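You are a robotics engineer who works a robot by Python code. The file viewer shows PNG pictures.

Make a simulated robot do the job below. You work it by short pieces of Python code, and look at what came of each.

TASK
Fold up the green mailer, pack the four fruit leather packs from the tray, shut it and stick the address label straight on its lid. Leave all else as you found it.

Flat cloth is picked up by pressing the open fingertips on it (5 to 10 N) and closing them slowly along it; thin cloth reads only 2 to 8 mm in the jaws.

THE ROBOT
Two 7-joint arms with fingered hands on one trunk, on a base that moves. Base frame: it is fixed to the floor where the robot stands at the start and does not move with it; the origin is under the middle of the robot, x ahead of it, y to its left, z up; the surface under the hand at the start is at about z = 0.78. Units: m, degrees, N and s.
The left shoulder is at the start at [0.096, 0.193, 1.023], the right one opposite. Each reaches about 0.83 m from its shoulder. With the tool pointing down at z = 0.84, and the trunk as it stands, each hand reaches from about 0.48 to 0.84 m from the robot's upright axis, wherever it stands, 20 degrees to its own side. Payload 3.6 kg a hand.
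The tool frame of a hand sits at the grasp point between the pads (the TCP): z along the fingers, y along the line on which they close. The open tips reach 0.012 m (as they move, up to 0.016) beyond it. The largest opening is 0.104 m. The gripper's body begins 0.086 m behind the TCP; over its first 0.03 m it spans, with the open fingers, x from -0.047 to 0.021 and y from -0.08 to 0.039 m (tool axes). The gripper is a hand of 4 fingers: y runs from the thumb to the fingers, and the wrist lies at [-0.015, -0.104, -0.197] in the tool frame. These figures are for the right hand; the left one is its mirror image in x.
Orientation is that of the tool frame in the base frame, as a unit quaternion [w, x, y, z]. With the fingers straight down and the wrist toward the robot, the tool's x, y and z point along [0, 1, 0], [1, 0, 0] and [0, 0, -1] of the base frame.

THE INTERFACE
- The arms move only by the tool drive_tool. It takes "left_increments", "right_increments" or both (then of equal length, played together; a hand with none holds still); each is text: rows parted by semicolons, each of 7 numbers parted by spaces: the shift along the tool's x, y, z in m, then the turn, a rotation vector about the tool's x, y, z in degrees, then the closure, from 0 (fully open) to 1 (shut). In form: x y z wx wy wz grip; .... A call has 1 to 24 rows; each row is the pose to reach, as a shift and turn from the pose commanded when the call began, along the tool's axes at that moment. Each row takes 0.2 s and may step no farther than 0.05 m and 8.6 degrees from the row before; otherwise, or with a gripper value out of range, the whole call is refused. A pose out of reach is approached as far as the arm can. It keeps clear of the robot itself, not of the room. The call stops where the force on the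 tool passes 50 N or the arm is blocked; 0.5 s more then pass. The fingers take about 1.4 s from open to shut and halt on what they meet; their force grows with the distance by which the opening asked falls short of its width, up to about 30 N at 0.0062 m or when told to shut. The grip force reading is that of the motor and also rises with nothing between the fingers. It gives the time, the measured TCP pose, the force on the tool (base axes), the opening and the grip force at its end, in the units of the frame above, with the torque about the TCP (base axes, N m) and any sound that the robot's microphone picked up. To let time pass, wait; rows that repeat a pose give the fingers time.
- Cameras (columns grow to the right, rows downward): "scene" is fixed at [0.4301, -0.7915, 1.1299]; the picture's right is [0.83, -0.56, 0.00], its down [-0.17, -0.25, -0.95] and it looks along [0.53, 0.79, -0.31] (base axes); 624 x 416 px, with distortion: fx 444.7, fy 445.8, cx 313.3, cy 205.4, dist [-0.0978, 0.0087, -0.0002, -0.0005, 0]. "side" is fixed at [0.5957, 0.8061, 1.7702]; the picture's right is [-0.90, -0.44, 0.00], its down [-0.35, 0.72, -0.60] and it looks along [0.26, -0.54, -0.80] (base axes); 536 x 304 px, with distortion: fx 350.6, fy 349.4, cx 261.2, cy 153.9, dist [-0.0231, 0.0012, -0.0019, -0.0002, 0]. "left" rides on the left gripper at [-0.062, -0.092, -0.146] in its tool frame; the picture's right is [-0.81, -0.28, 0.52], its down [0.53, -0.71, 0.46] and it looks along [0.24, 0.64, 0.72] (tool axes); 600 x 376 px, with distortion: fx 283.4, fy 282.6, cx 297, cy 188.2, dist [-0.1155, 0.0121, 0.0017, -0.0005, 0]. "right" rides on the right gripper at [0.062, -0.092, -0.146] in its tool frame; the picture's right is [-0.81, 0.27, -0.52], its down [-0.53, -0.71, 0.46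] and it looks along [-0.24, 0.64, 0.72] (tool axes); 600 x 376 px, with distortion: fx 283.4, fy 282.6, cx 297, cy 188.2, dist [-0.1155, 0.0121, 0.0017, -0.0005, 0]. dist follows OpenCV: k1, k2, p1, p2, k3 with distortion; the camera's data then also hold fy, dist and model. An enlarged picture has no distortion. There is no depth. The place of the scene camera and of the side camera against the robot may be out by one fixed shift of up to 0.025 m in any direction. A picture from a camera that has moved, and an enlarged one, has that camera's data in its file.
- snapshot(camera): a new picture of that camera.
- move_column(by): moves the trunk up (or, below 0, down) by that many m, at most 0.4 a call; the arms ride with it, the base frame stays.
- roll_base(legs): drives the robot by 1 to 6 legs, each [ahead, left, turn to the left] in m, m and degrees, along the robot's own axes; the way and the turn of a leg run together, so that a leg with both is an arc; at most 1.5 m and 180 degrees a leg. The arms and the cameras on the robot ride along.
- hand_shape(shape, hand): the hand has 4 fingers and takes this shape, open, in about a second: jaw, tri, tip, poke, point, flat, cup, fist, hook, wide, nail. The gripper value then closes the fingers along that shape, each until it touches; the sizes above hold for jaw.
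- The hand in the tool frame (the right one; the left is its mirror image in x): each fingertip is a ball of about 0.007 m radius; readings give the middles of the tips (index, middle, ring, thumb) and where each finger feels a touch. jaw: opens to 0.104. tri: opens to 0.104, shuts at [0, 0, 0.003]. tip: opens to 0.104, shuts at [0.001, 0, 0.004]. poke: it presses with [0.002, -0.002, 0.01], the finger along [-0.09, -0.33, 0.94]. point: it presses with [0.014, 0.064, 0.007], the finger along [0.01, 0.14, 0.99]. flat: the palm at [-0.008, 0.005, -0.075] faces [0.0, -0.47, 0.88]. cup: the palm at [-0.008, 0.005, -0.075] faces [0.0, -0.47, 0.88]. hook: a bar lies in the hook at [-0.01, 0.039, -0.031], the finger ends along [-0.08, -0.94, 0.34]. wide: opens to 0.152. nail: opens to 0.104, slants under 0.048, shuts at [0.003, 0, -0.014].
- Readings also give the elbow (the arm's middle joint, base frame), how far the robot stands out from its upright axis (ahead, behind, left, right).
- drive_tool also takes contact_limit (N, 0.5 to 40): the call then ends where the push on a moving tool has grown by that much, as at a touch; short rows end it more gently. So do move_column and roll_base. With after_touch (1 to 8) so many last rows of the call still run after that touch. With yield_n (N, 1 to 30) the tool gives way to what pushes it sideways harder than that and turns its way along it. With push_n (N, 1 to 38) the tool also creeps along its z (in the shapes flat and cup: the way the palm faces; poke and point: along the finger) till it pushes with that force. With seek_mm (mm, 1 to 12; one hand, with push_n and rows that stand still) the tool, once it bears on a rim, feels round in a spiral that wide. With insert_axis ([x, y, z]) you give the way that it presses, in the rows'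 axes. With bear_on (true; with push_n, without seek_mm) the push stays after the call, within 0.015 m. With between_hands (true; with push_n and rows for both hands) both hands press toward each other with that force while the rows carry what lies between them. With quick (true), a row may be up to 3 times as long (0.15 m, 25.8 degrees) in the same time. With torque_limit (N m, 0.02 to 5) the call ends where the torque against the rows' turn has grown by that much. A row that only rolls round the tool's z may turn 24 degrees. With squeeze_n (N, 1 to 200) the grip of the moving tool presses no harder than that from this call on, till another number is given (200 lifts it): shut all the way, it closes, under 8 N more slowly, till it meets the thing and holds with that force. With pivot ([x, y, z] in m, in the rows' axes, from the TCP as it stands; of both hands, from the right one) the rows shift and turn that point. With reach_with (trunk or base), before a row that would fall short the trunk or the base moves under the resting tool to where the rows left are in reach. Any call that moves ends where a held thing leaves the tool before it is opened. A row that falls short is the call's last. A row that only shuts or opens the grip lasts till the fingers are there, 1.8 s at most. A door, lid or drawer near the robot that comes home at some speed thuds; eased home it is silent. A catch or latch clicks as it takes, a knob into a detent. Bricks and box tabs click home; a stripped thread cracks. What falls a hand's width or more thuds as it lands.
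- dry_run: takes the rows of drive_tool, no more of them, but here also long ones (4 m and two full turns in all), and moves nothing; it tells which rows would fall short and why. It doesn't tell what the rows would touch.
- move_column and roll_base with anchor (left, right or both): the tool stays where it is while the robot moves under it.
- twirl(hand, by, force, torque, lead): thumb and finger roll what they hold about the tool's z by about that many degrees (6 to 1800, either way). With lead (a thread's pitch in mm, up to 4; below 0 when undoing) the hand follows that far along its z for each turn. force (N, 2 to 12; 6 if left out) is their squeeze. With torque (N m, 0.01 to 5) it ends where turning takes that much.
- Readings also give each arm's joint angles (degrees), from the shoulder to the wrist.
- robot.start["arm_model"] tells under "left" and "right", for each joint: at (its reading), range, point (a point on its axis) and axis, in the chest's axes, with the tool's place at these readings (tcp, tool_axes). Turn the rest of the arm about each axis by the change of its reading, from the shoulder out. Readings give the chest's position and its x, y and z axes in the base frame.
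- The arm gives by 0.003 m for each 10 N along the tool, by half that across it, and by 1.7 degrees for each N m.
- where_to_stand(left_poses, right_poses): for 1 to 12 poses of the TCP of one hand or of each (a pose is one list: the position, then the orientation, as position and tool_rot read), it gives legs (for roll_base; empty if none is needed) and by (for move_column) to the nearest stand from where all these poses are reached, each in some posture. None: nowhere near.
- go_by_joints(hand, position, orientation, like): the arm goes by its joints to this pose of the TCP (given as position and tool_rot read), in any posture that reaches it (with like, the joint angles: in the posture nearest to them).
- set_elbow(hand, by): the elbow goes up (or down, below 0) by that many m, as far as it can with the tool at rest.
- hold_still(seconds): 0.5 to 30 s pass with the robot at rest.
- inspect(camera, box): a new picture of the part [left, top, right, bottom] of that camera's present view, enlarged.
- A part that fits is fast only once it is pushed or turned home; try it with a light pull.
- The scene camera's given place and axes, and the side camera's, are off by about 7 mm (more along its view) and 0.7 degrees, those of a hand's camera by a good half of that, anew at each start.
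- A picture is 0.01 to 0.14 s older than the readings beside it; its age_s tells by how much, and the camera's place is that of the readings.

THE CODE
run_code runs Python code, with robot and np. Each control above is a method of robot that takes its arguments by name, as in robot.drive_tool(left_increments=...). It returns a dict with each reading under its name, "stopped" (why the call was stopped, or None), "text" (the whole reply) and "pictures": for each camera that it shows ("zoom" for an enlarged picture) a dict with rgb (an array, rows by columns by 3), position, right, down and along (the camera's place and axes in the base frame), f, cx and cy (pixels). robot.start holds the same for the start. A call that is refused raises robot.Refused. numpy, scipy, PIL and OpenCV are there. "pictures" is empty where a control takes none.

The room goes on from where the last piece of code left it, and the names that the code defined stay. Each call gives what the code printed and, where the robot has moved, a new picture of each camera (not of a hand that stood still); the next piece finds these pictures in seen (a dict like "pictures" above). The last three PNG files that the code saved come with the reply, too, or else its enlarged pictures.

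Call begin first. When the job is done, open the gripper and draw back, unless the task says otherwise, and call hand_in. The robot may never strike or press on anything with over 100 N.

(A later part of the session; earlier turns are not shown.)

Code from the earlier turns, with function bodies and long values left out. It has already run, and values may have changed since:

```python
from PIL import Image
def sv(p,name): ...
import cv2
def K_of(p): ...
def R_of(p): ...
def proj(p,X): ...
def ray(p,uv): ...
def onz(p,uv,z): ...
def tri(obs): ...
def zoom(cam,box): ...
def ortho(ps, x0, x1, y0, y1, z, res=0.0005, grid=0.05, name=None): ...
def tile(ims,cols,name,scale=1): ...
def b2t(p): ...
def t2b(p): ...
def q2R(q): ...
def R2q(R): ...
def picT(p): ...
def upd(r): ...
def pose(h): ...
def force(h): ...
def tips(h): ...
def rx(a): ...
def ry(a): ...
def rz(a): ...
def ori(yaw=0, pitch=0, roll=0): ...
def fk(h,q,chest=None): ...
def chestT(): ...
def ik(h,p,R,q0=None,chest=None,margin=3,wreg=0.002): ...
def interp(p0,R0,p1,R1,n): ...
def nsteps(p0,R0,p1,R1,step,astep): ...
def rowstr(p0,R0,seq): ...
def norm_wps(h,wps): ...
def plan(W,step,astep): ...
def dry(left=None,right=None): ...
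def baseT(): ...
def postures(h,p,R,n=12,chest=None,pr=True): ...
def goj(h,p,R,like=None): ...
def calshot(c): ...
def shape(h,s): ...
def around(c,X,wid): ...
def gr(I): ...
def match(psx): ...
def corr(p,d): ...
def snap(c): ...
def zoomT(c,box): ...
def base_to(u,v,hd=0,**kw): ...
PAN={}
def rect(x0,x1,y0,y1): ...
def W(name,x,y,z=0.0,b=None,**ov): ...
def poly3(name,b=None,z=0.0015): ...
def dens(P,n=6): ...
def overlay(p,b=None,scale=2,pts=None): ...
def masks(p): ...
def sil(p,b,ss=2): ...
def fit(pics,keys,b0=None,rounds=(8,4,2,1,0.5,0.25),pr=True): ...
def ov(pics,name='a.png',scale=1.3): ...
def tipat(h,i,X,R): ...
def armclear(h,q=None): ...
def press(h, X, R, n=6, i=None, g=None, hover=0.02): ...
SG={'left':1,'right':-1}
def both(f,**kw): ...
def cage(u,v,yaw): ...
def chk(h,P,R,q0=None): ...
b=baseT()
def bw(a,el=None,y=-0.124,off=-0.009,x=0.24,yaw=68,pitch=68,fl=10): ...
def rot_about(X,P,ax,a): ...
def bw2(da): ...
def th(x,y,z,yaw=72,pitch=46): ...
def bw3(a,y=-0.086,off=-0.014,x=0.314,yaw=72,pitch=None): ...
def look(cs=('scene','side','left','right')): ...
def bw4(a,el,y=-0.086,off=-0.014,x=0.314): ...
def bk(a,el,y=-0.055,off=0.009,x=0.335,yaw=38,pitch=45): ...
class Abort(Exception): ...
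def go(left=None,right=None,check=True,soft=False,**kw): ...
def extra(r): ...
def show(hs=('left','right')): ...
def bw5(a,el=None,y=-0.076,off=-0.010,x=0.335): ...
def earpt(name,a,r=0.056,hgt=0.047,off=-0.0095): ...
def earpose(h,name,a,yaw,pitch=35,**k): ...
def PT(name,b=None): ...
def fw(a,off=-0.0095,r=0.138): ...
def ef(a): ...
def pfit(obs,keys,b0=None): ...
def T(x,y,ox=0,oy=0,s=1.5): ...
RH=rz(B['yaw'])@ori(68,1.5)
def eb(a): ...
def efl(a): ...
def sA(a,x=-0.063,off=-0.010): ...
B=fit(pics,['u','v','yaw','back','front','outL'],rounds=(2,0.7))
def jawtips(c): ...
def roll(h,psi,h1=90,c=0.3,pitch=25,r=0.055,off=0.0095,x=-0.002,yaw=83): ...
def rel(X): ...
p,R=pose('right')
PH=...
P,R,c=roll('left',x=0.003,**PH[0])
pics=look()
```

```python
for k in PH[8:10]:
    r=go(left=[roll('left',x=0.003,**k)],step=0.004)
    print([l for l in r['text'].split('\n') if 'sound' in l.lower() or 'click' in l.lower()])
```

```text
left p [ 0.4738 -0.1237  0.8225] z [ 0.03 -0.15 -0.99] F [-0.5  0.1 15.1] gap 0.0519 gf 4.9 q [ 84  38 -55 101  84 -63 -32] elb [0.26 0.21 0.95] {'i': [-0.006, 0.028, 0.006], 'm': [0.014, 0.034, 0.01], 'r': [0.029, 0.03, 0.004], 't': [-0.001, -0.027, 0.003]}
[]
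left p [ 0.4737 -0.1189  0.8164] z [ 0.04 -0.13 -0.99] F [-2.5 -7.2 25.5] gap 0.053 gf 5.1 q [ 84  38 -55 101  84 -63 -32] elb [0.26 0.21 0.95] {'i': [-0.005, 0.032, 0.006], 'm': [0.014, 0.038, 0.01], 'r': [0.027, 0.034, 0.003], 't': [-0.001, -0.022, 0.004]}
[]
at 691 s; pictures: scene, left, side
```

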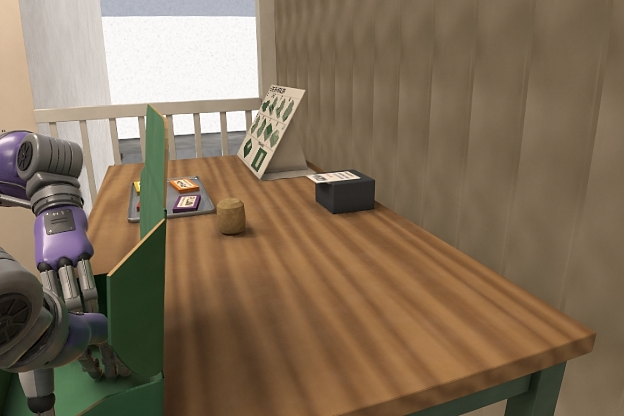

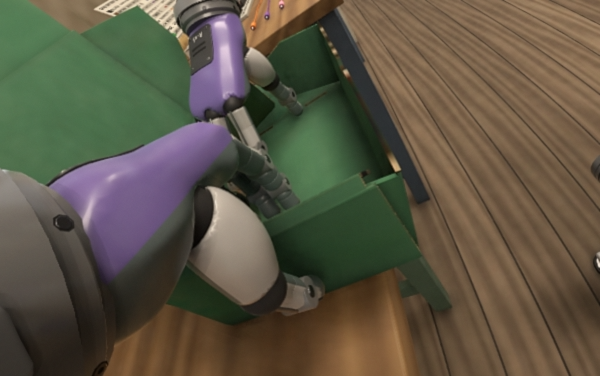

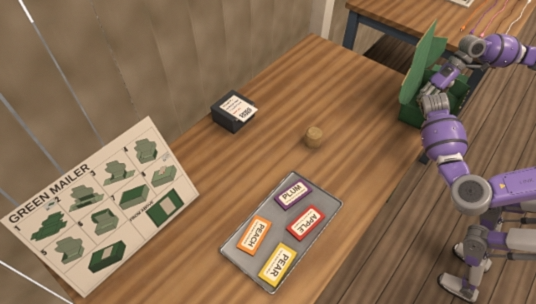

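```python
p,R,c=roll('left',x=0.003,psi=150,pitch=8,c=0.6)
r=go(left=[(p,R,0.6)]*2,step=0.004,squeeze_n=14)
r=go(left=[(p,R,0.66)]*3,step=0.004)
print(r['text'][-900:])
a=zoomT('left',[200,80,480,330]) 
```

```text
left p [ 0.4734 -0.1189  0.8159] z [ 0.03 -0.13 -0.99] F [-1.1 -7.1 23.4] gap 0.0533 gf 5.2 q [ 84  38 -55 101  84 -63 -31] elb [0.26 0.21 0.95] {'i': [-0.006, 0.033, 0.006], 'm': [0.014, 0.038, 0.01], 'r': [0.027, 0.033, 0.002], 't': [-0.001, -0.023, 0.004]}
left p [ 0.4732 -0.1193  0.8165] z [ 0.03 -0.13 -0.99] F [-1.4 -5.7 21.4] gap 0.0539 gf 5.7 q [ 84  38 -55 100  84 -63 -32] elb [0.26 0.21 0.95] {'i': [-0.005, 0.032, 0.005], 'm': [0.013, 0.037, 0.01], 'r': [0.028, 0.034, 0.003], 't': [-0.001, -0.023, 0.004]}
: [0.4215, -0.3769, 0.7923]
right_tool_rot: [0.009, 0.266, 0.964, 0.016]
right_force: [-1.2, -1.3, 21.9]
right_mean force: [-1.62, -2.33, 20.66]
right_still pressing with: 20
right_moment: [-0.11, 0.04, 0.14]
right_finger_gap: 0.0943
right_grip_force: 0.1
right_shape: jaw
right_fingertips: [[0.006, 0.0594, 0.0024], [-0.011, 0.059, 0.004], [-0.027, 0.0605, 0.0], [0.0001, -0.0603, 0.0017]]
right_touch: [-, [-0.0083, 0.0617, 0.011], -, [0.0032, -0.0655, 0.0072]]
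right_joint angles: [80.0, 42.5, -49.7, 95.7, 81.9, -67.3, -35.4]
right_elbow: [0.1105, -0.5841, 0.9499]
left joints allow a turn about the tool's z of: [150.0, -110.0]
trunk travel left (down, up): [-0.331, 0.205]
robot x, y, heading: [-0.0682, -0.1436, -13.2]
stands out: [0.585, 0.28, 0.441, 0.466]
chest position: [-0.0083, -0.1581, 1.111]
chest axes: [[0.8213, -0.1929, -0.537], [0.2289, 0.9734, 0.0004], [0.5226, -0.1232, 0.8436]]
at 695 s; pictures: scene, side, 946_zoom.png
```

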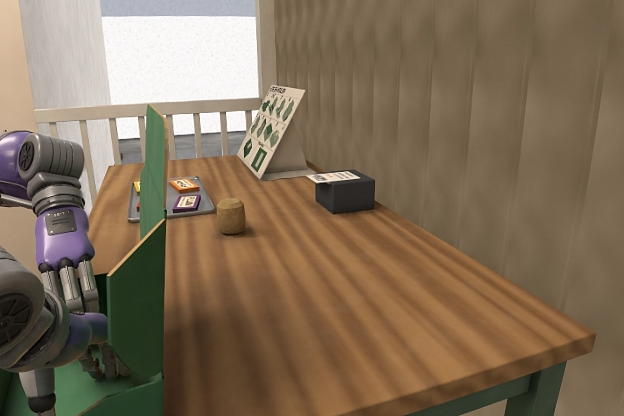

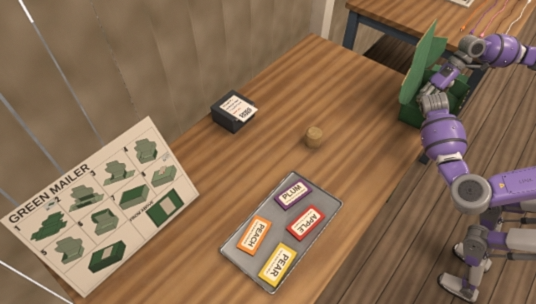

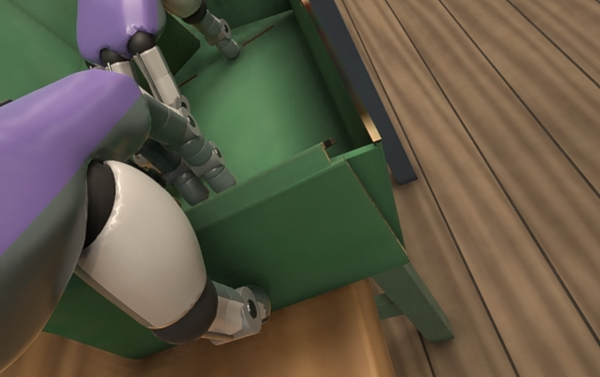

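```python
print(r['text'][:1100])
print([np.round(rel(t),4) for t in tips('left')])
print([np.round(rel(t),4) for t in tips('right')])
pr=snap('right'); ps=snap('scene'); pd=snap('side')
a=around('side',W('base',0,0.1,0.04),0.3); b=around('scene',W('base',0,0.1,0.04),0.3)
tile([pr['rgb'],a['rgb'],b['rgb']],2,'t.png',1.3)
```

```text
clock: 694.8
left_position: [0.4315, -0.228, 0.8165]
left_tool_rot: [0.066, 0.998, -0.017, -0.002]
left_force: [-2.7, -5.2, 21.4]
left_mean force: [-2.12, -5.62, 21.54]
left_moment: [-0.74, -0.09, -0.11]
left_finger_gap: 0.0539
left_grip_force: 5.7
left_shape: jaw
left_fingertips: [[-0.0066, 0.0356, 0.0037], [0.0098, 0.0392, 0.0027], [0.0269, 0.0381, 0.0003], [0.0001, -0.0301, 0.0024]]
left_touch: [[-0.0053, 0.0319, 0.0054], [0.0134, 0.037, 0.0101], [0.0278, 0.0344, 0.0028], [-0.0011, -0.0233, 0.0038]]
left_joint angles: [83.8, 37.7, -55.4, 100.1, 83.8, -63.4, -31.6]
left_elbow: [0.3037, 0.1419, 0.9483]
right_position: [0.4215, -0.3769, 0.7923]
right_tool_rot: [0.009, 0.266, 0.964, 0.016]
right_force: [-1.2, -1.3, 21.9]
right_mean force: [-1.62, -2.33, 20.66]
right_still pressing with: 20
right_moment: [-0.11, 0.04, 0.14]
right_finger_gap: 0.0943
right_grip_force: 0.1
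right_shape: jaw
right_fingertips: [[0.006, 0.0594, 0.0024], [-0.011, 0.059, 0.004], [-0.027, 0.0605, 0.0], [0.0001, -0.0603, 0.0017]]
right_touch: [-, [-0.0083, 0.0617, 0.011], -, [0.0032, -0.0655, 0.0072]]
right_joint
[array([-0.0141,  0.0688,  0.037 ]), array([0.0026, 0.0673, 0.0385]), array([0.0194, 0.0707, 0.0407]), array([-0.0153,  0.1344,  0.0297])]
[array([0.0178, 0.0137, 0.0115]), array([0.0335, 0.007 , 0.01  ]), array([0.0488, 0.0023, 0.0142]), array([-0.0216, -0.0994,  0.008 ])]
Traceback (most recent call last):
  File "code71", line 5, in <module>
    a=around('side',W('base',0,0.1,0.04),0.3); b=around('scene',W('base',0,0.1,0.04),0.3)
  File "code11", line 19, in around
    return zoomT(c,[x0,y0,x0+wid,y0+hh])
  File "code15", line 3, in zoomT
    def zoomT(c,box): return corr(picT(zoom(c,box)),DC[c])
                                       ~~~~^^^^^^^
  File "code4", line 3, in zoom
    def zoom(cam,box): return robot.inspect(camera=cam,box=[int(round(b)) for b in box])['pictures']['zoom']
                              ~~~~~~~~~~~~~^^^^^^^^^^^^^^^^^^^^^^^^^^^^^^^^^^^^^^^^^^^^^
Refused: the box must be [left, top, right, bottom]
at 697 s; pictures: none, as the robot has not moved
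```

```python
pr=snap('right')
a=around('side',W('base',0,0.1,0.04),110); b=around('scene',W('base',0,0.1,0.04),200); c=around('left',W('base',-0.05,0.11,0.07),160)
tile([pr['rgb'],a['rgb'],b['rgb'],c['rgb']],2,'t.png',1.3)
```

```text
at 700 s; pictures: t.png
```

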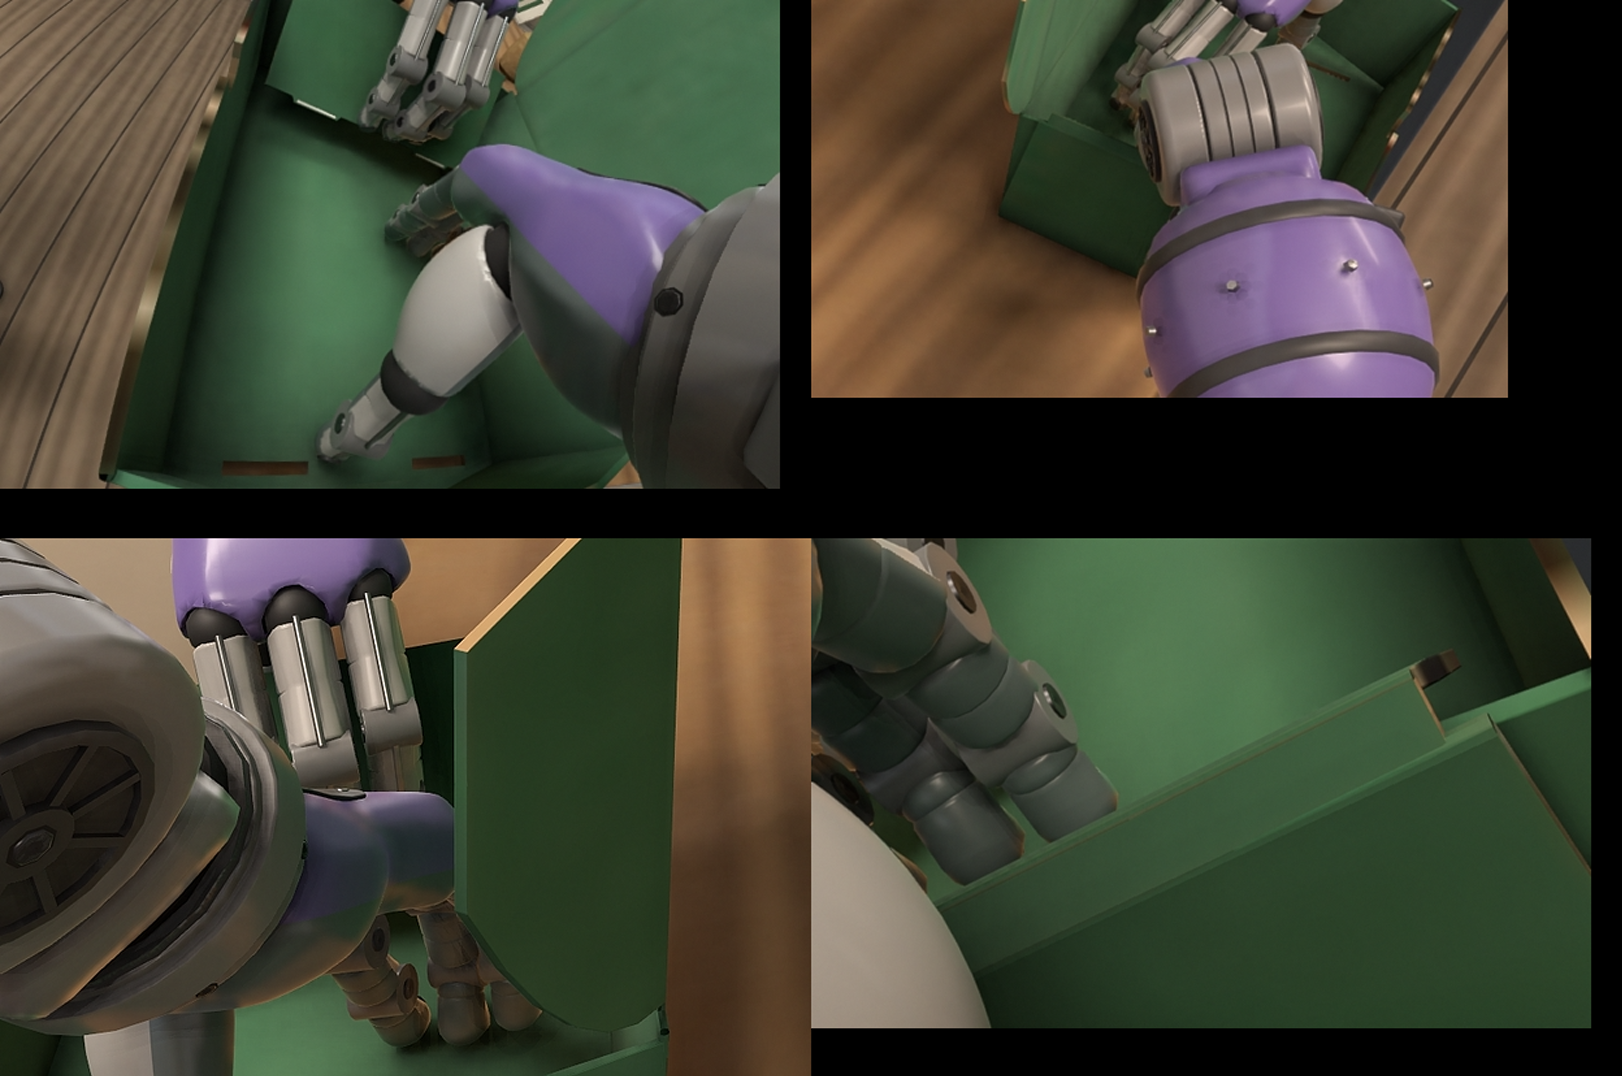

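```python
a=zoomT('right',[170,0,330,110]); b=zoomT('right',[290,0,480,160])
tile([a['rgb'],b['rgb']],2,'t.png',1.3)
```

```text
at 702 s; pictures: t.png
```

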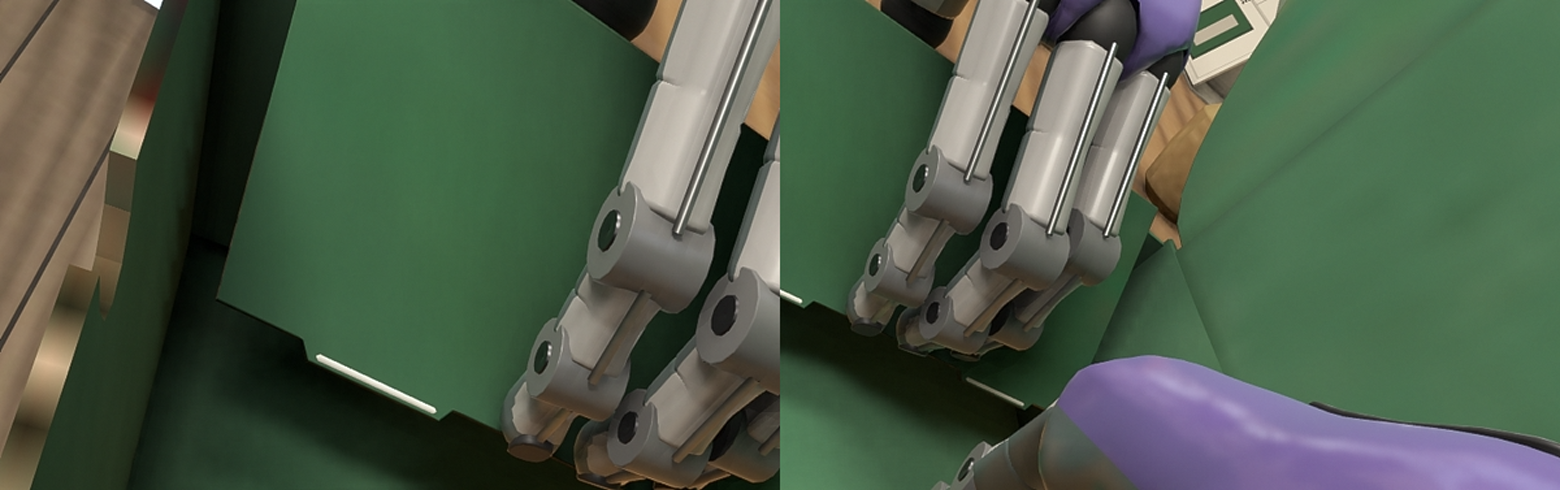

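```python
B.update(spL=70,inL=70)
pl=snap('left'); pr=snap('right'); a=around('side',W('base',0,0,0.08),170); b=zoomT('scene',[0,80,330,416])
ov([pl,pr,a,b],'a.png',1.35)
```

```text
at 705 s; pictures: a.png
```

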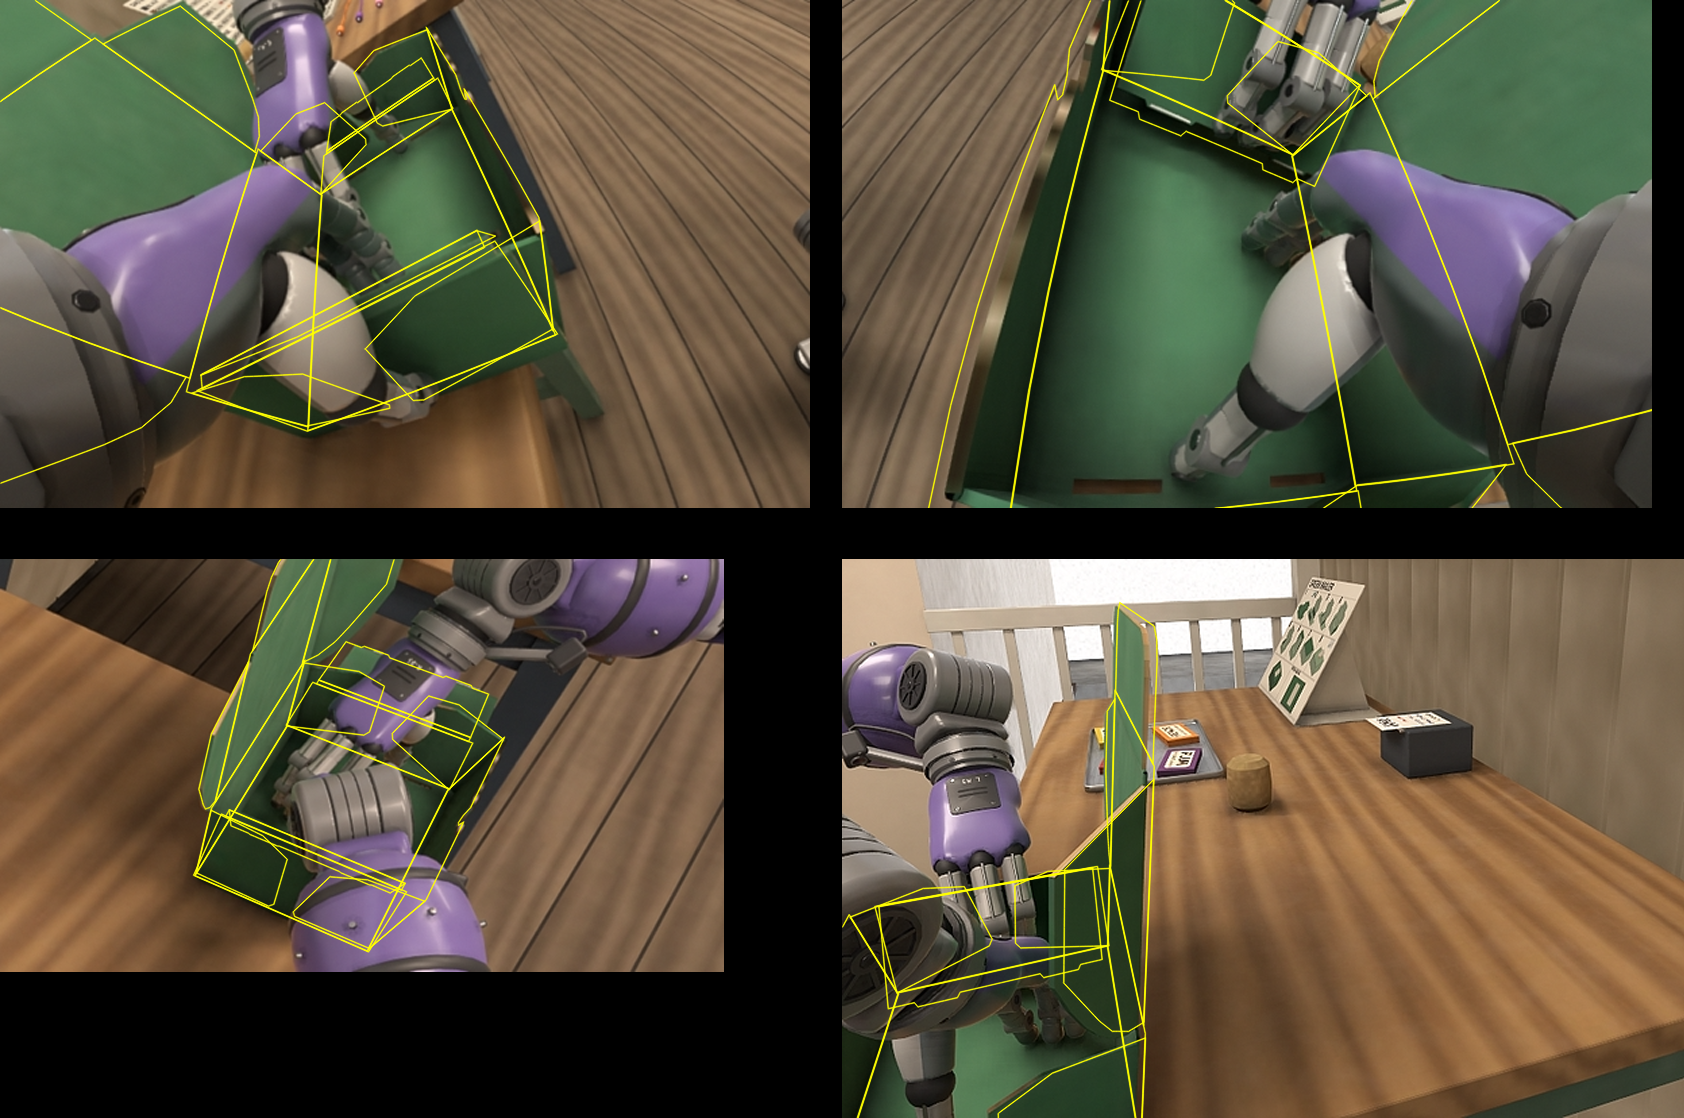

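```python
B['v']=-0.2195
for i in range(5):
    p,R=pose('left')
    go(left=[(p+[0,-0.001,0.003],R,0.5)]*2,step=0.004)
print([np.round(rel(t),4) for t in tips('left')])
```

```text
left p [ 0.4734 -0.1196  0.816 ] z [ 0.02 -0.12 -0.99] F [-1.5 -5.6 15.9] gap 0.0534 gf 4.6 q [ 84  37 -56 100  84 -64 -31] elb [0.26 0.21 0.95] {'i': [-0.006, 0.032, 0.006], 'm': [0.011, 0.034, 0.007], 'r': [0.028, 0.034, 0.003], 't': [-0.001, -0.022, 0.004]}
left p [ 0.4745 -0.12    0.8156] z [ 0.02 -0.12 -0.99] F [-0.1 -4.6 11.8] gap 0.0532 gf 5.0 q [ 84  37 -56 100  83 -64 -30] elb [0.26 0.21 0.95] {'i': [-0.006, 0.032, 0.005], 'm': [0.011, 0.034, 0.007], 'r': [0.029, 0.034, 0.003], 't': [-0.001, -0.024, 0.004]}
left p [ 0.4739 -0.1209  0.8173] z [ 0.01 -0.11 -0.99] F [-0.7 -4.9  7.2] gap 0.0529 gf 4.2 q [ 85  37 -56 100  83 -65 -30] elb [0.26 0.21 0.95] {'i': [-0.006, 0.031, 0.007], 'm': [0.012, 0.034, 0.009], 'r': [0.028, 0.033, 0.003], 't': [-0.001, -0.024, 0.004]}
left p [ 0.4735 -0.1208  0.818 ] z [ 0.01 -0.1  -0.99] F [-0.1 -3.3  5.3] gap 0.0526 gf 3.2 q [ 85  37 -56 100  83 -65 -30] elb [0.27 0.21 0.95] {'i': [-0.006, 0.03, 0.008], 'm': [0.012, 0.034, 0.008], 'r': [0.027, 0.031, 0.003], 't': [-0.001, -0.024, 0.004]}
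left p [ 0.4729 -0.1205  0.8193] z [ 0.01 -0.1  -1.  ] F [ 0.2 -2.3  0.7] gap 0.0526 gf 2.9 q [ 85  37 -56 100  83 -66 -29] elb [0.27 0.21 0.95] {'i': [-0.006, 0.029, 0.007], 'm': [0.013, 0.035, 0.011], 'r': [0.028, 0.032, 0.004], 't': [-0.0, -0.025, 0.003]}
[array([-0.0144,  0.0658,  0.038 ]), array([0.0035, 0.065 , 0.0378]), array([0.018 , 0.0687, 0.0416]), array([-0.0166,  0.1321,  0.0337])]
at 711 s; pictures: scene, left, side
```

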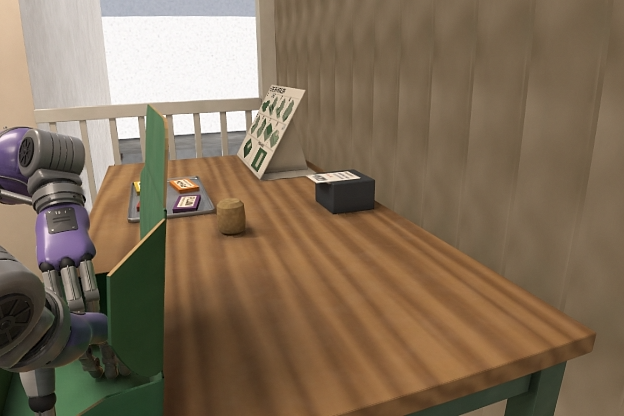

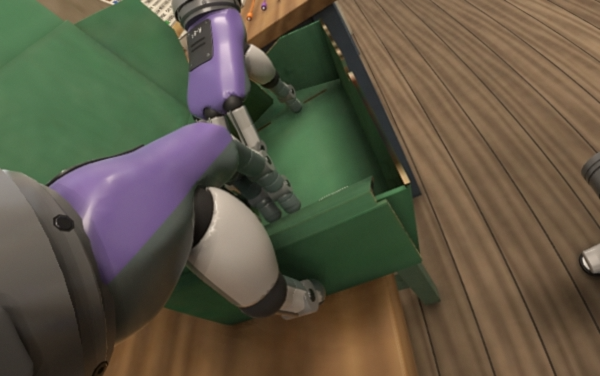

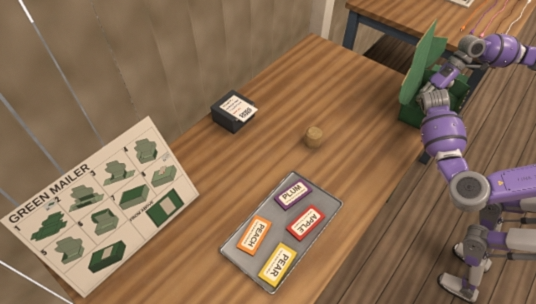

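```python
c=around('left',W('base',-0.07,0.118,0.075),100); d=around('side',W('base',0.06,0.118,0.075),60)
tile([overlay(c,scale=1.3),cv2.resize(c['rgb'],None,fx=1.3,fy=1.3),overlay(d,scale=1.3),cv2.resize(d['rgb'],None,fx=1.3,fy=1.3)],2,'t.png')
print({k:v[3] for k,v in PAN.items() if k in('efL','ebL','spL','inL','outL')})
```

```text
{'efL': [(-0.0795, 0.1185), (-0.0795, 0.188), (-0.084, 0.192), (-0.137, 0.192), (-0.15, 0.167), (-0.153, 0.1185)], 'ebL': [(0.0795, 0.1185), (0.0795, 0.188), (0.084, 0.192), (0.137, 0.192), (0.15, 0.167), (0.153, 0.1185)], 'outL': [(-0.079, 0.121), (0.079, 0.121), (0.079, 0.198), (-0.079, 0.198)], 'spL': [(-0.075, 0.198), (0.075, 0.198), (0.075, 0.205), (-0.075, 0.205)], 'inL': [(-0.075, 0.205), (0.075, 0.205), (0.072, 0.2815), (0.056, 0.2815), (0.054, 0.285), (0.029, 0.285), (0.027, 0.2815), (-0.027, 0.2815), (-0.029, 0.285), (-0.054, 0.285), (-0.056, 0.2815), (-0.072, 0.2815)]}
at 714 s; pictures: t.png
```

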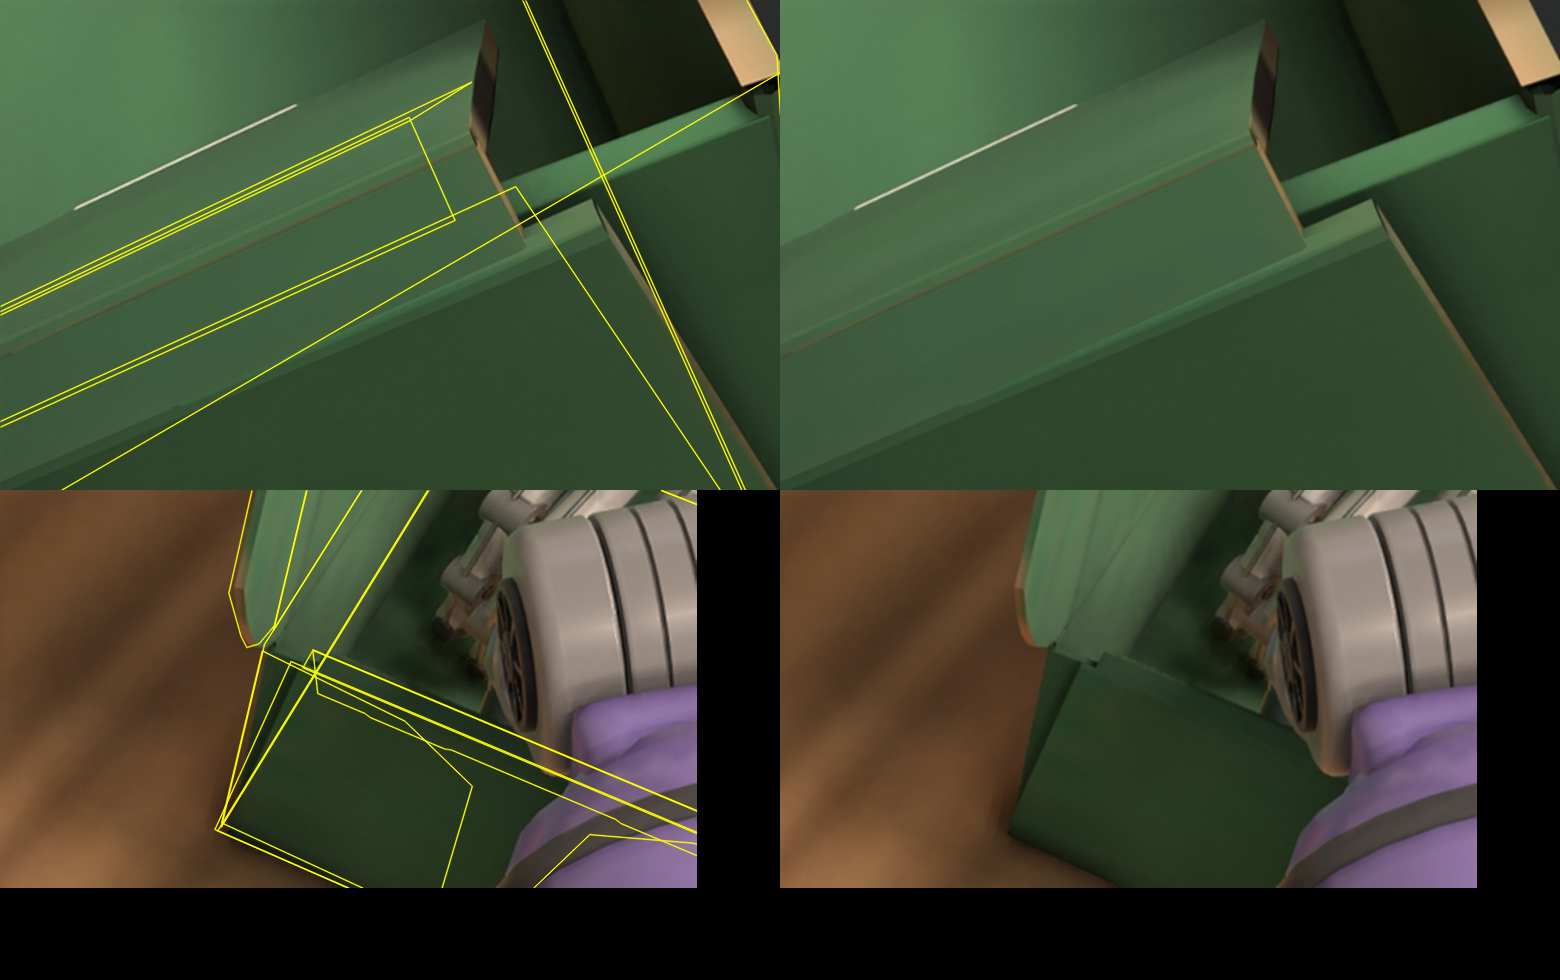

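```python
def grip2(h,F,T,x=0.003,yaw=86):
    s=SG[h]; F=np.array(F,float); T=np.array(T,float); d=np.linalg.norm(F-T)
    c=float(np.clip((0.0595-d/2)/0.052,0,1)); pitch=np.degrees(np.arctan2(F[1]-T[1],T[0]-F[0]))
    R=rz(B['yaw'])@ori(-s*yaw,pitch); M=(F+T)/2
    X=W('base',x,s*M[0],M[1])
    return (X-R@np.array([s*0.008,0,0.0035]),R,c)
def tp(h): print('tips',[list(np.round(rel(t),4)) for t in tips(h)])
for F,T in [((0.064,0.064),(0.131,0.052)),((0.085,0.083),(0.131,0.072)),((0.101,0.094),(0.130,0.086))]:
    go(left=[grip2('left',F,T)],step=0.004); tp('left')
c=around('left',W('base',-0.04,0.118,0.075),200); Image.fromarray(c['rgb']).save('t.png')
```

```text
left p [ 0.4829 -0.1217  0.8412] z [ 0.03 -0.17 -0.98] F [-0.2  1.8 -0.6] gap 0.0532 gf 0.0 q [ 85  37 -53  98  88 -66 -36] elb [0.27 0.21 0.96] {'m': [0.015, 0.033, 0.011], 't': [-0.001, -0.027, 0.004]}
tips [[np.float64(-0.0076), np.float64(0.0632), np.float64(0.0627)], [np.float64(0.0109), np.float64(0.0645), np.float64(0.0633)], [np.float64(0.0264), np.float64(0.0678), np.float64(0.0663)], [np.float64(-0.0053), np.float64(0.1316), np.float64(0.0515)]]
   STOPPED stopped in row 6 (left hand): the held thing left the tool; the commanded pose is now the measured one
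left p [ 0.4777 -0.1083  0.8585] z [ 0.03 -0.22 -0.97] F [-0.7  6.2  0.6] gap 0.0285 gf 12.4 q [ 85  40 -51 100  93 -65 -37] elb [0.26 0.22 0.96] {'i': [-0.007, 0.013, 0.008], 'm': [0.016, 0.017, 0.01], 't': [-0.001, -0.011, 0.003]}
Traceback (most recent call last):
  File "code77", line 9, in <module>
    go(left=[grip2('left',F,T)],step=0.004); tp('left')
    ~~^^^^^^^^^^^^^^^^^^^^^^^^^^^^^^^^^^^^^
  File "code53", line 12, in go
    if r['stopped'] and not soft and ('contact_limit' not in kw or r['stopped']=='short'): raise Abort(str(r['stopped']))
                                                                                           ^^^^^^^^^^^^^^^^^^^^^^^^^^^^^^
Abort: stopped in row 6 (left hand): the held thing left the tool; the commanded pose is now the measured one
at 720 s; pictures: scene, left, side
```

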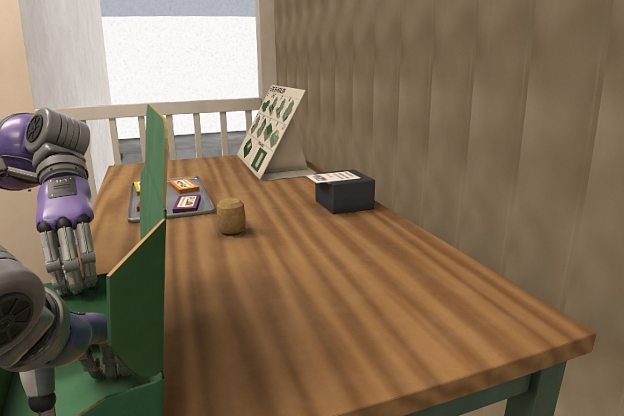

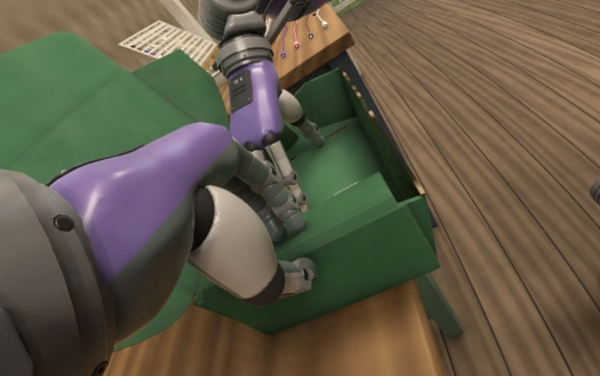

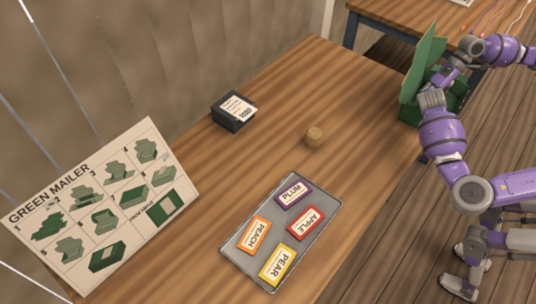

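```python
def tp(h): print('tips',' '.join(str(np.round(rel(t),4).tolist()) for t in tips(h)))
tp('left')
for F,T in [((0.094,0.091),(0.131,0.080)),((0.102,0.095),(0.130,0.087))]:
    go(left=[grip2('left',F,T)],step=0.003,soft=True); tp('left')
c=around('left',W('base',-0.04,0.118,0.075),200); Image.fromarray(c['rgb']).save('t.png')
```

```text
tips [-0.0124, 0.0959, 0.0783] [0.0055, 0.0929, 0.0797] [0.0221, 0.095, 0.0821] [-0.0081, 0.1278, 0.0723]
left p [ 0.4807 -0.1087  0.8692] z [ 0.04 -0.27 -0.96] F [-1.3  3.2  2.8] gap 0.0212 gf 0.1 q [ 84  40 -49 100  96 -64 -40] elb [0.26 0.22 0.96] {'t': [0.003, -0.013, 0.008]}
tips [-0.0088, 0.1008, 0.0896] [0.0079, 0.097, 0.0908] [0.0247, 0.0998, 0.0923] [-0.006, 0.1235, 0.0835]
left p [ 0.4788 -0.1076  0.875 ] z [ 0.04 -0.27 -0.96] F [ 0.3  0.9 -0.2] gap 0.0154 gf 0.1 q [ 84  41 -49 101  96 -64 -39] elb [0.26 0.23 0.96] 
tips [-0.0112, 0.1025, 0.0948] [0.006, 0.1016, 0.0958] [0.0223, 0.1031, 0.0976] [-0.0066, 0.1153, 0.0951]
at 725 s; pictures: scene, left, side, t.png
```

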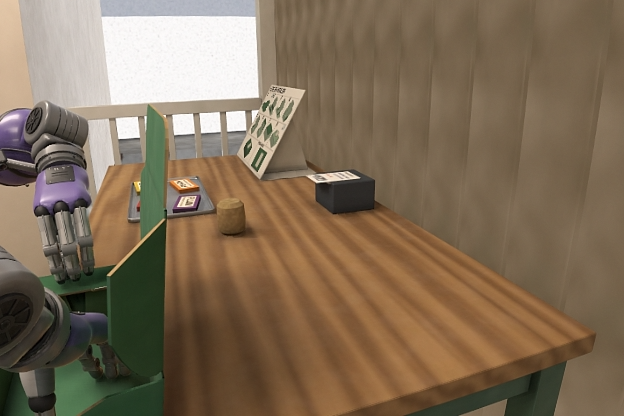

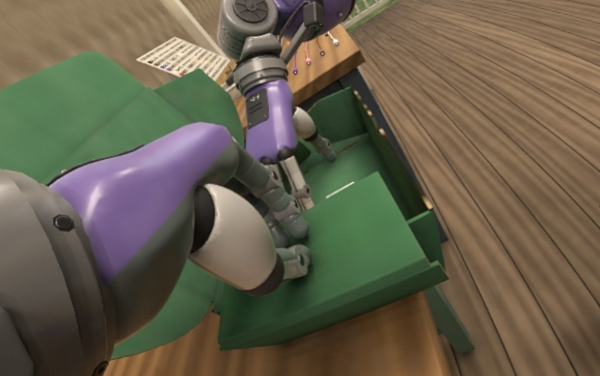

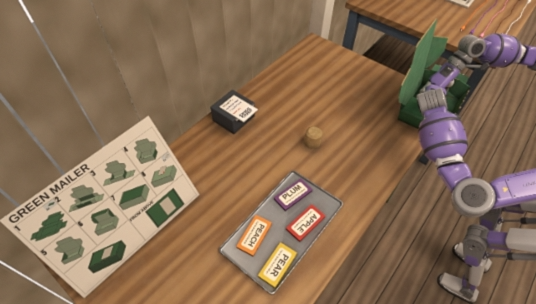

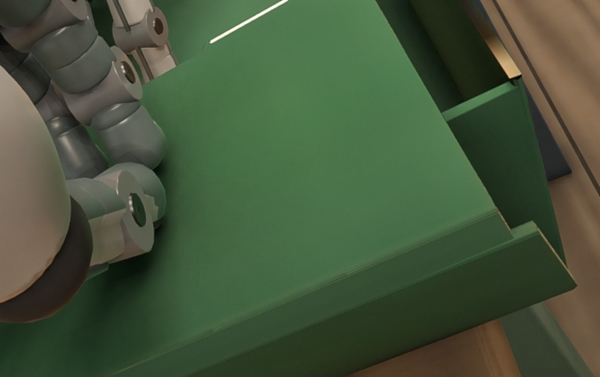

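```python
p,R=pose('left'); go(left=[(p+[0,0,0.02],R,0.8),(p+[0,0.02,0.035],R,0.3)],step=0.01,soft=True)
p,R=pose('right'); go(right=[(p+[0,0,0.018],R)],step=0.006)
print(baseT()); base_to(-0.11,-0.156,0,anchor='both'); show(); print(baseT())
B.update(outL=60,spL=35,inL=80)
pl=snap('left'); pr=snap('right'); a=around('side',W('base',0,0.05,0.08),130); b=zoomT('scene',[0,180,250,416])
ov([pl,pr,a,b],'a.png',1.35)
```

```text
left p [ 0.4792 -0.0857  0.9096] z [ 0.04 -0.27 -0.96] F [ 0.5  0.1 -0.6] gap 0.0648 gf 0.0 q [ 87  43 -46 102  99 -68 -38] elb [0.25 0.24 0.98] 
right p [ 0.4982 -0.266   0.7996] z [ 0.01  0.03 -1.  ] F [0.4 0.4 0.2] gap 0.0955 gf 0.1 q [ 81  43 -49  97  82 -69 -34] elb [ 0.25 -0.54  0.95] 
[-0.0322 -0.1557  0.5   ]
base [-0.1127 -0.1591 -0.2   ] None []
left p [ 0.4794 -0.0866  0.9092] z [ 0.04 -0.27 -0.96] F [ 1.1 -0.3  0.4] gap 0.0729 gf 0.0 q [ 94  33 -46  79 100 -74 -49] elb [0.22 0.19 0.99] 
right p [ 0.4983 -0.2675  0.7995] z [ 0.01  0.03 -1.  ] F [ 0.2 -0.1 -0.6] gap 0.1024 gf 0.1 q [ 89  31 -50  72  84 -72 -47] elb [ 0.21 -0.49  0.96] 
[-0.1127 -0.1591 -0.2   ]
at 732 s; pictures: scene, right, left, side, a.png
```

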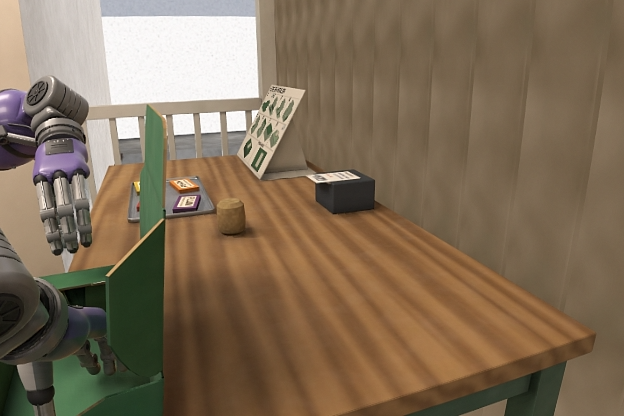

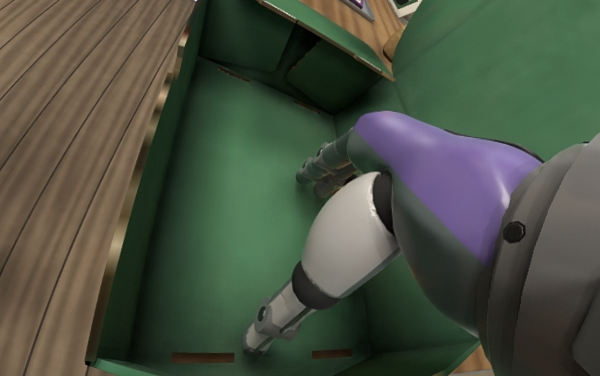

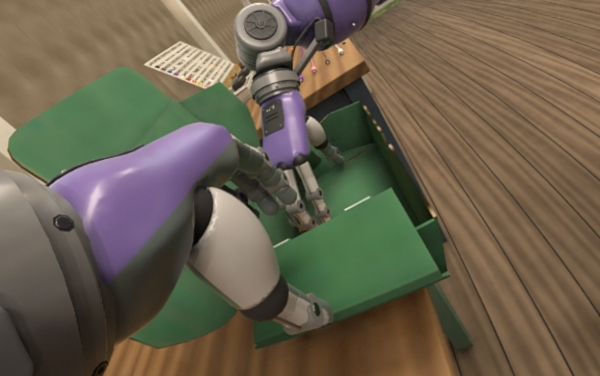

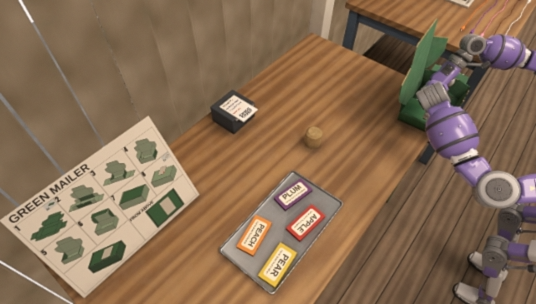

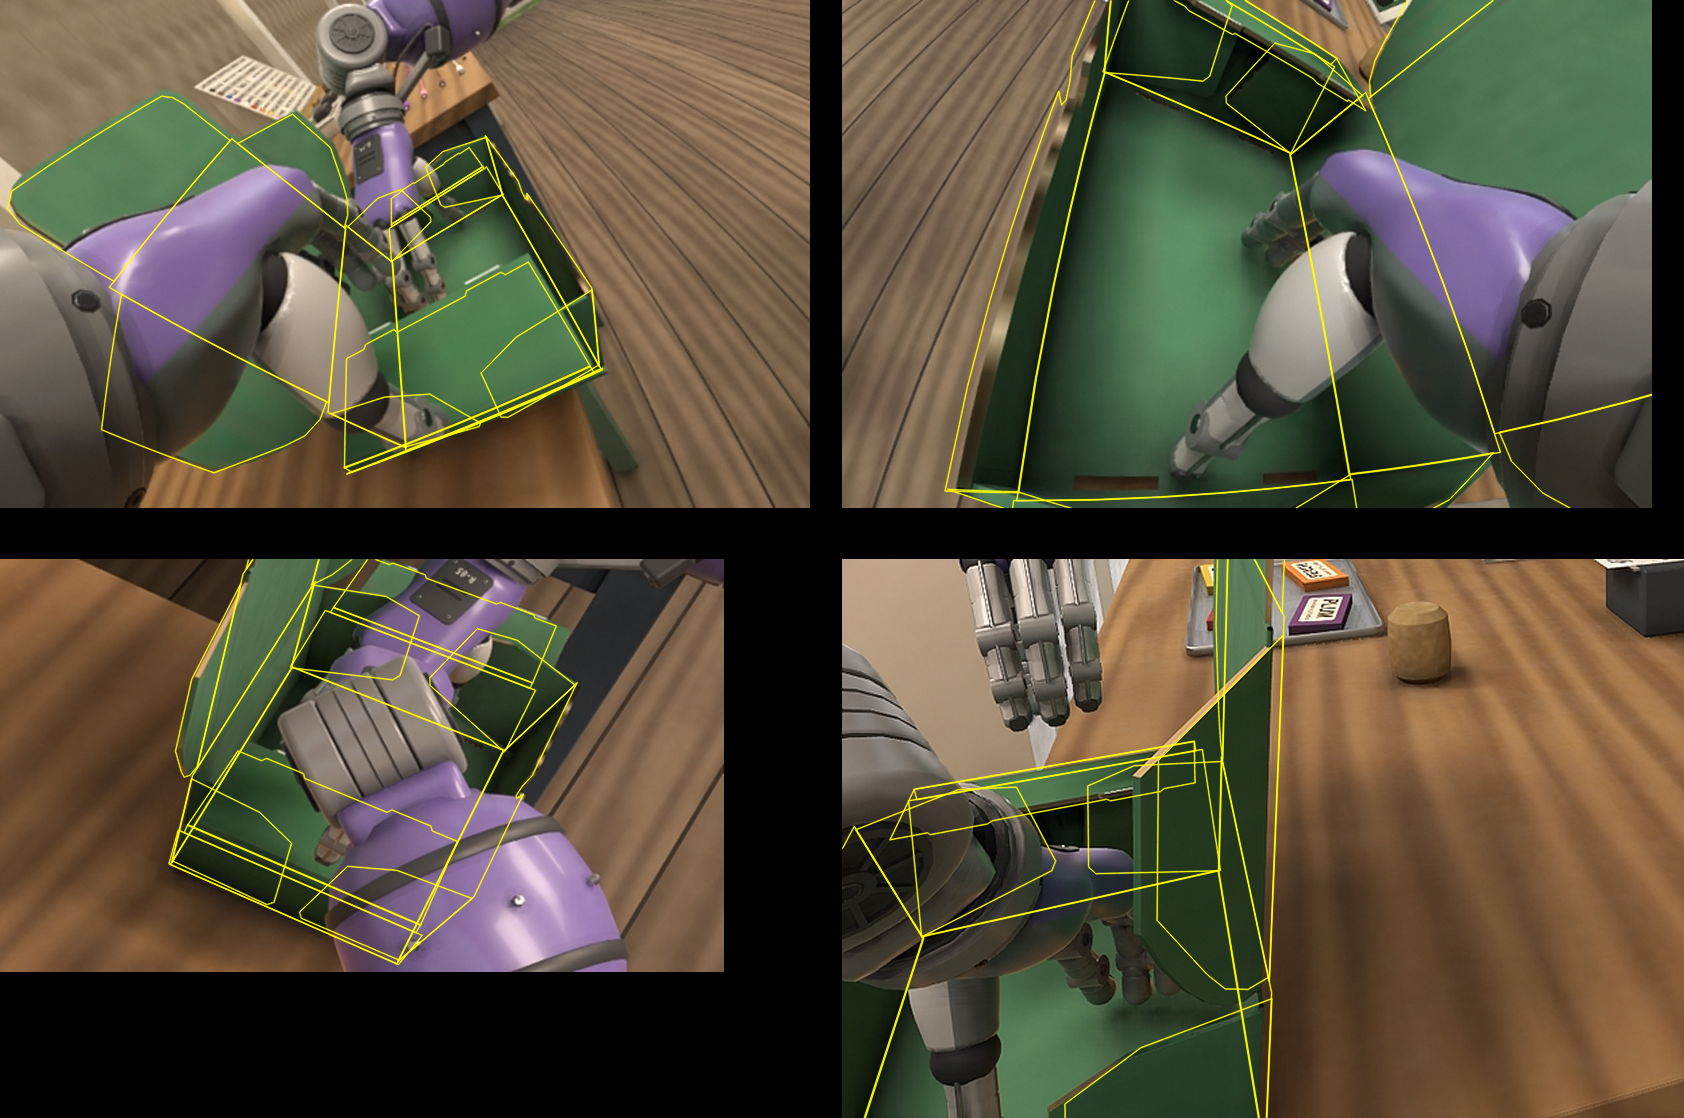

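```python
p,R=pose('right'); press('right',W('base',0.0,-0.045,0.0135),RH,20,hover=0.008)
kw=dict(x=0.022,yaw=81)
go(left=[grip2('left',(0.090,0.125),(0.185,0.085),**kw),grip2('left',(0.085,0.099),(0.172,0.052),**kw)],step=0.01,squeeze_n=200); tp('left')
for F,T in [((0.072,0.094),(0.148,0.055)),((0.062,0.078),(0.131,0.055)),((0.063,0.055),(0.131,0.042))]:
    go(left=[grip2('left',F,T,**kw)],step=0.004,soft=True); tp('left')
```

```text
STOPPED stopped in row 6 (right hand): the force on the tool changed by as much as was asked; the commanded pose now lies on the row's line, as far along as the tool got
right p [ 0.499  -0.2628  0.792 ] z [ 0.02  0.03 -1.  ] F [-4.4 -4.  21.2] gap 0.0939 gf 0.1 q [ 89  30 -50  71  83 -71 -48] elb [ 0.21 -0.48  0.96] {'m': [-0.007, 0.062, 0.012], 't': [0.004, -0.066, 0.007]}
left p [ 0.497  -0.0876  0.8603] z [ 0.11 -0.46 -0.88] F [0.5 0.  0. ] gap 0.0845 gf 0.1 q [ 83  32 -40  74 104 -64 -61] elb [0.2  0.18 0.94] 
tips [0.015, 0.0864, 0.099] [0.0321, 0.0886, 0.0994] [0.0483, 0.0914, 0.1039] [0.0072, 0.1725, 0.054]
left p [ 0.4996 -0.1098  0.8572] z [ 0.11 -0.45 -0.89] F [-0.8 -0.5 -0.5] gap 0.0697 gf 0.1 q [ 84  30 -41  74 102 -62 -59] elb [0.2  0.18 0.94] {'t': [-0.001, -0.037, 0.004]}
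tips [0.0153, 0.0689, 0.093] [0.0325, 0.0719, 0.0929] [0.0476, 0.0755, 0.0962] [0.009, 0.1461, 0.0535]
left p [ 0.5006 -0.1228  0.8513] z [ 0.08 -0.31 -0.95] F [-1.2  1.7 -0.4] gap 0.0626 gf 4.5 q [ 89  28 -47  74  94 -64 -50] elb [0.22 0.16 0.96] {'t': [-0.001, -0.035, 0.006]}
tips [0.0145, 0.0604, 0.0783] [0.0312, 0.0625, 0.0782] [0.0472, 0.0664, 0.0829] [0.0088, 0.1348, 0.0553]
left p [ 0.4966 -0.1202  0.8338] z [ 0.04 -0.18 -0.98] F [0.  6.2 3.7] gap 0.0454 gf 4.2 q [ 91  26 -51  73  89 -67 -46] elb [0.23 0.15 0.96] {'m': [0.013, 0.026, 0.01], 'r': [0.028, 0.024, 0.003], 't': [0.001, -0.026, 0.004]}
tips [0.0093, 0.0696, 0.0546] [0.0268, 0.0713, 0.0549] [0.0417, 0.0743, 0.0589] [0.0075, 0.1284, 0.0442]
at 743 s; pictures: scene, right, left, side
```

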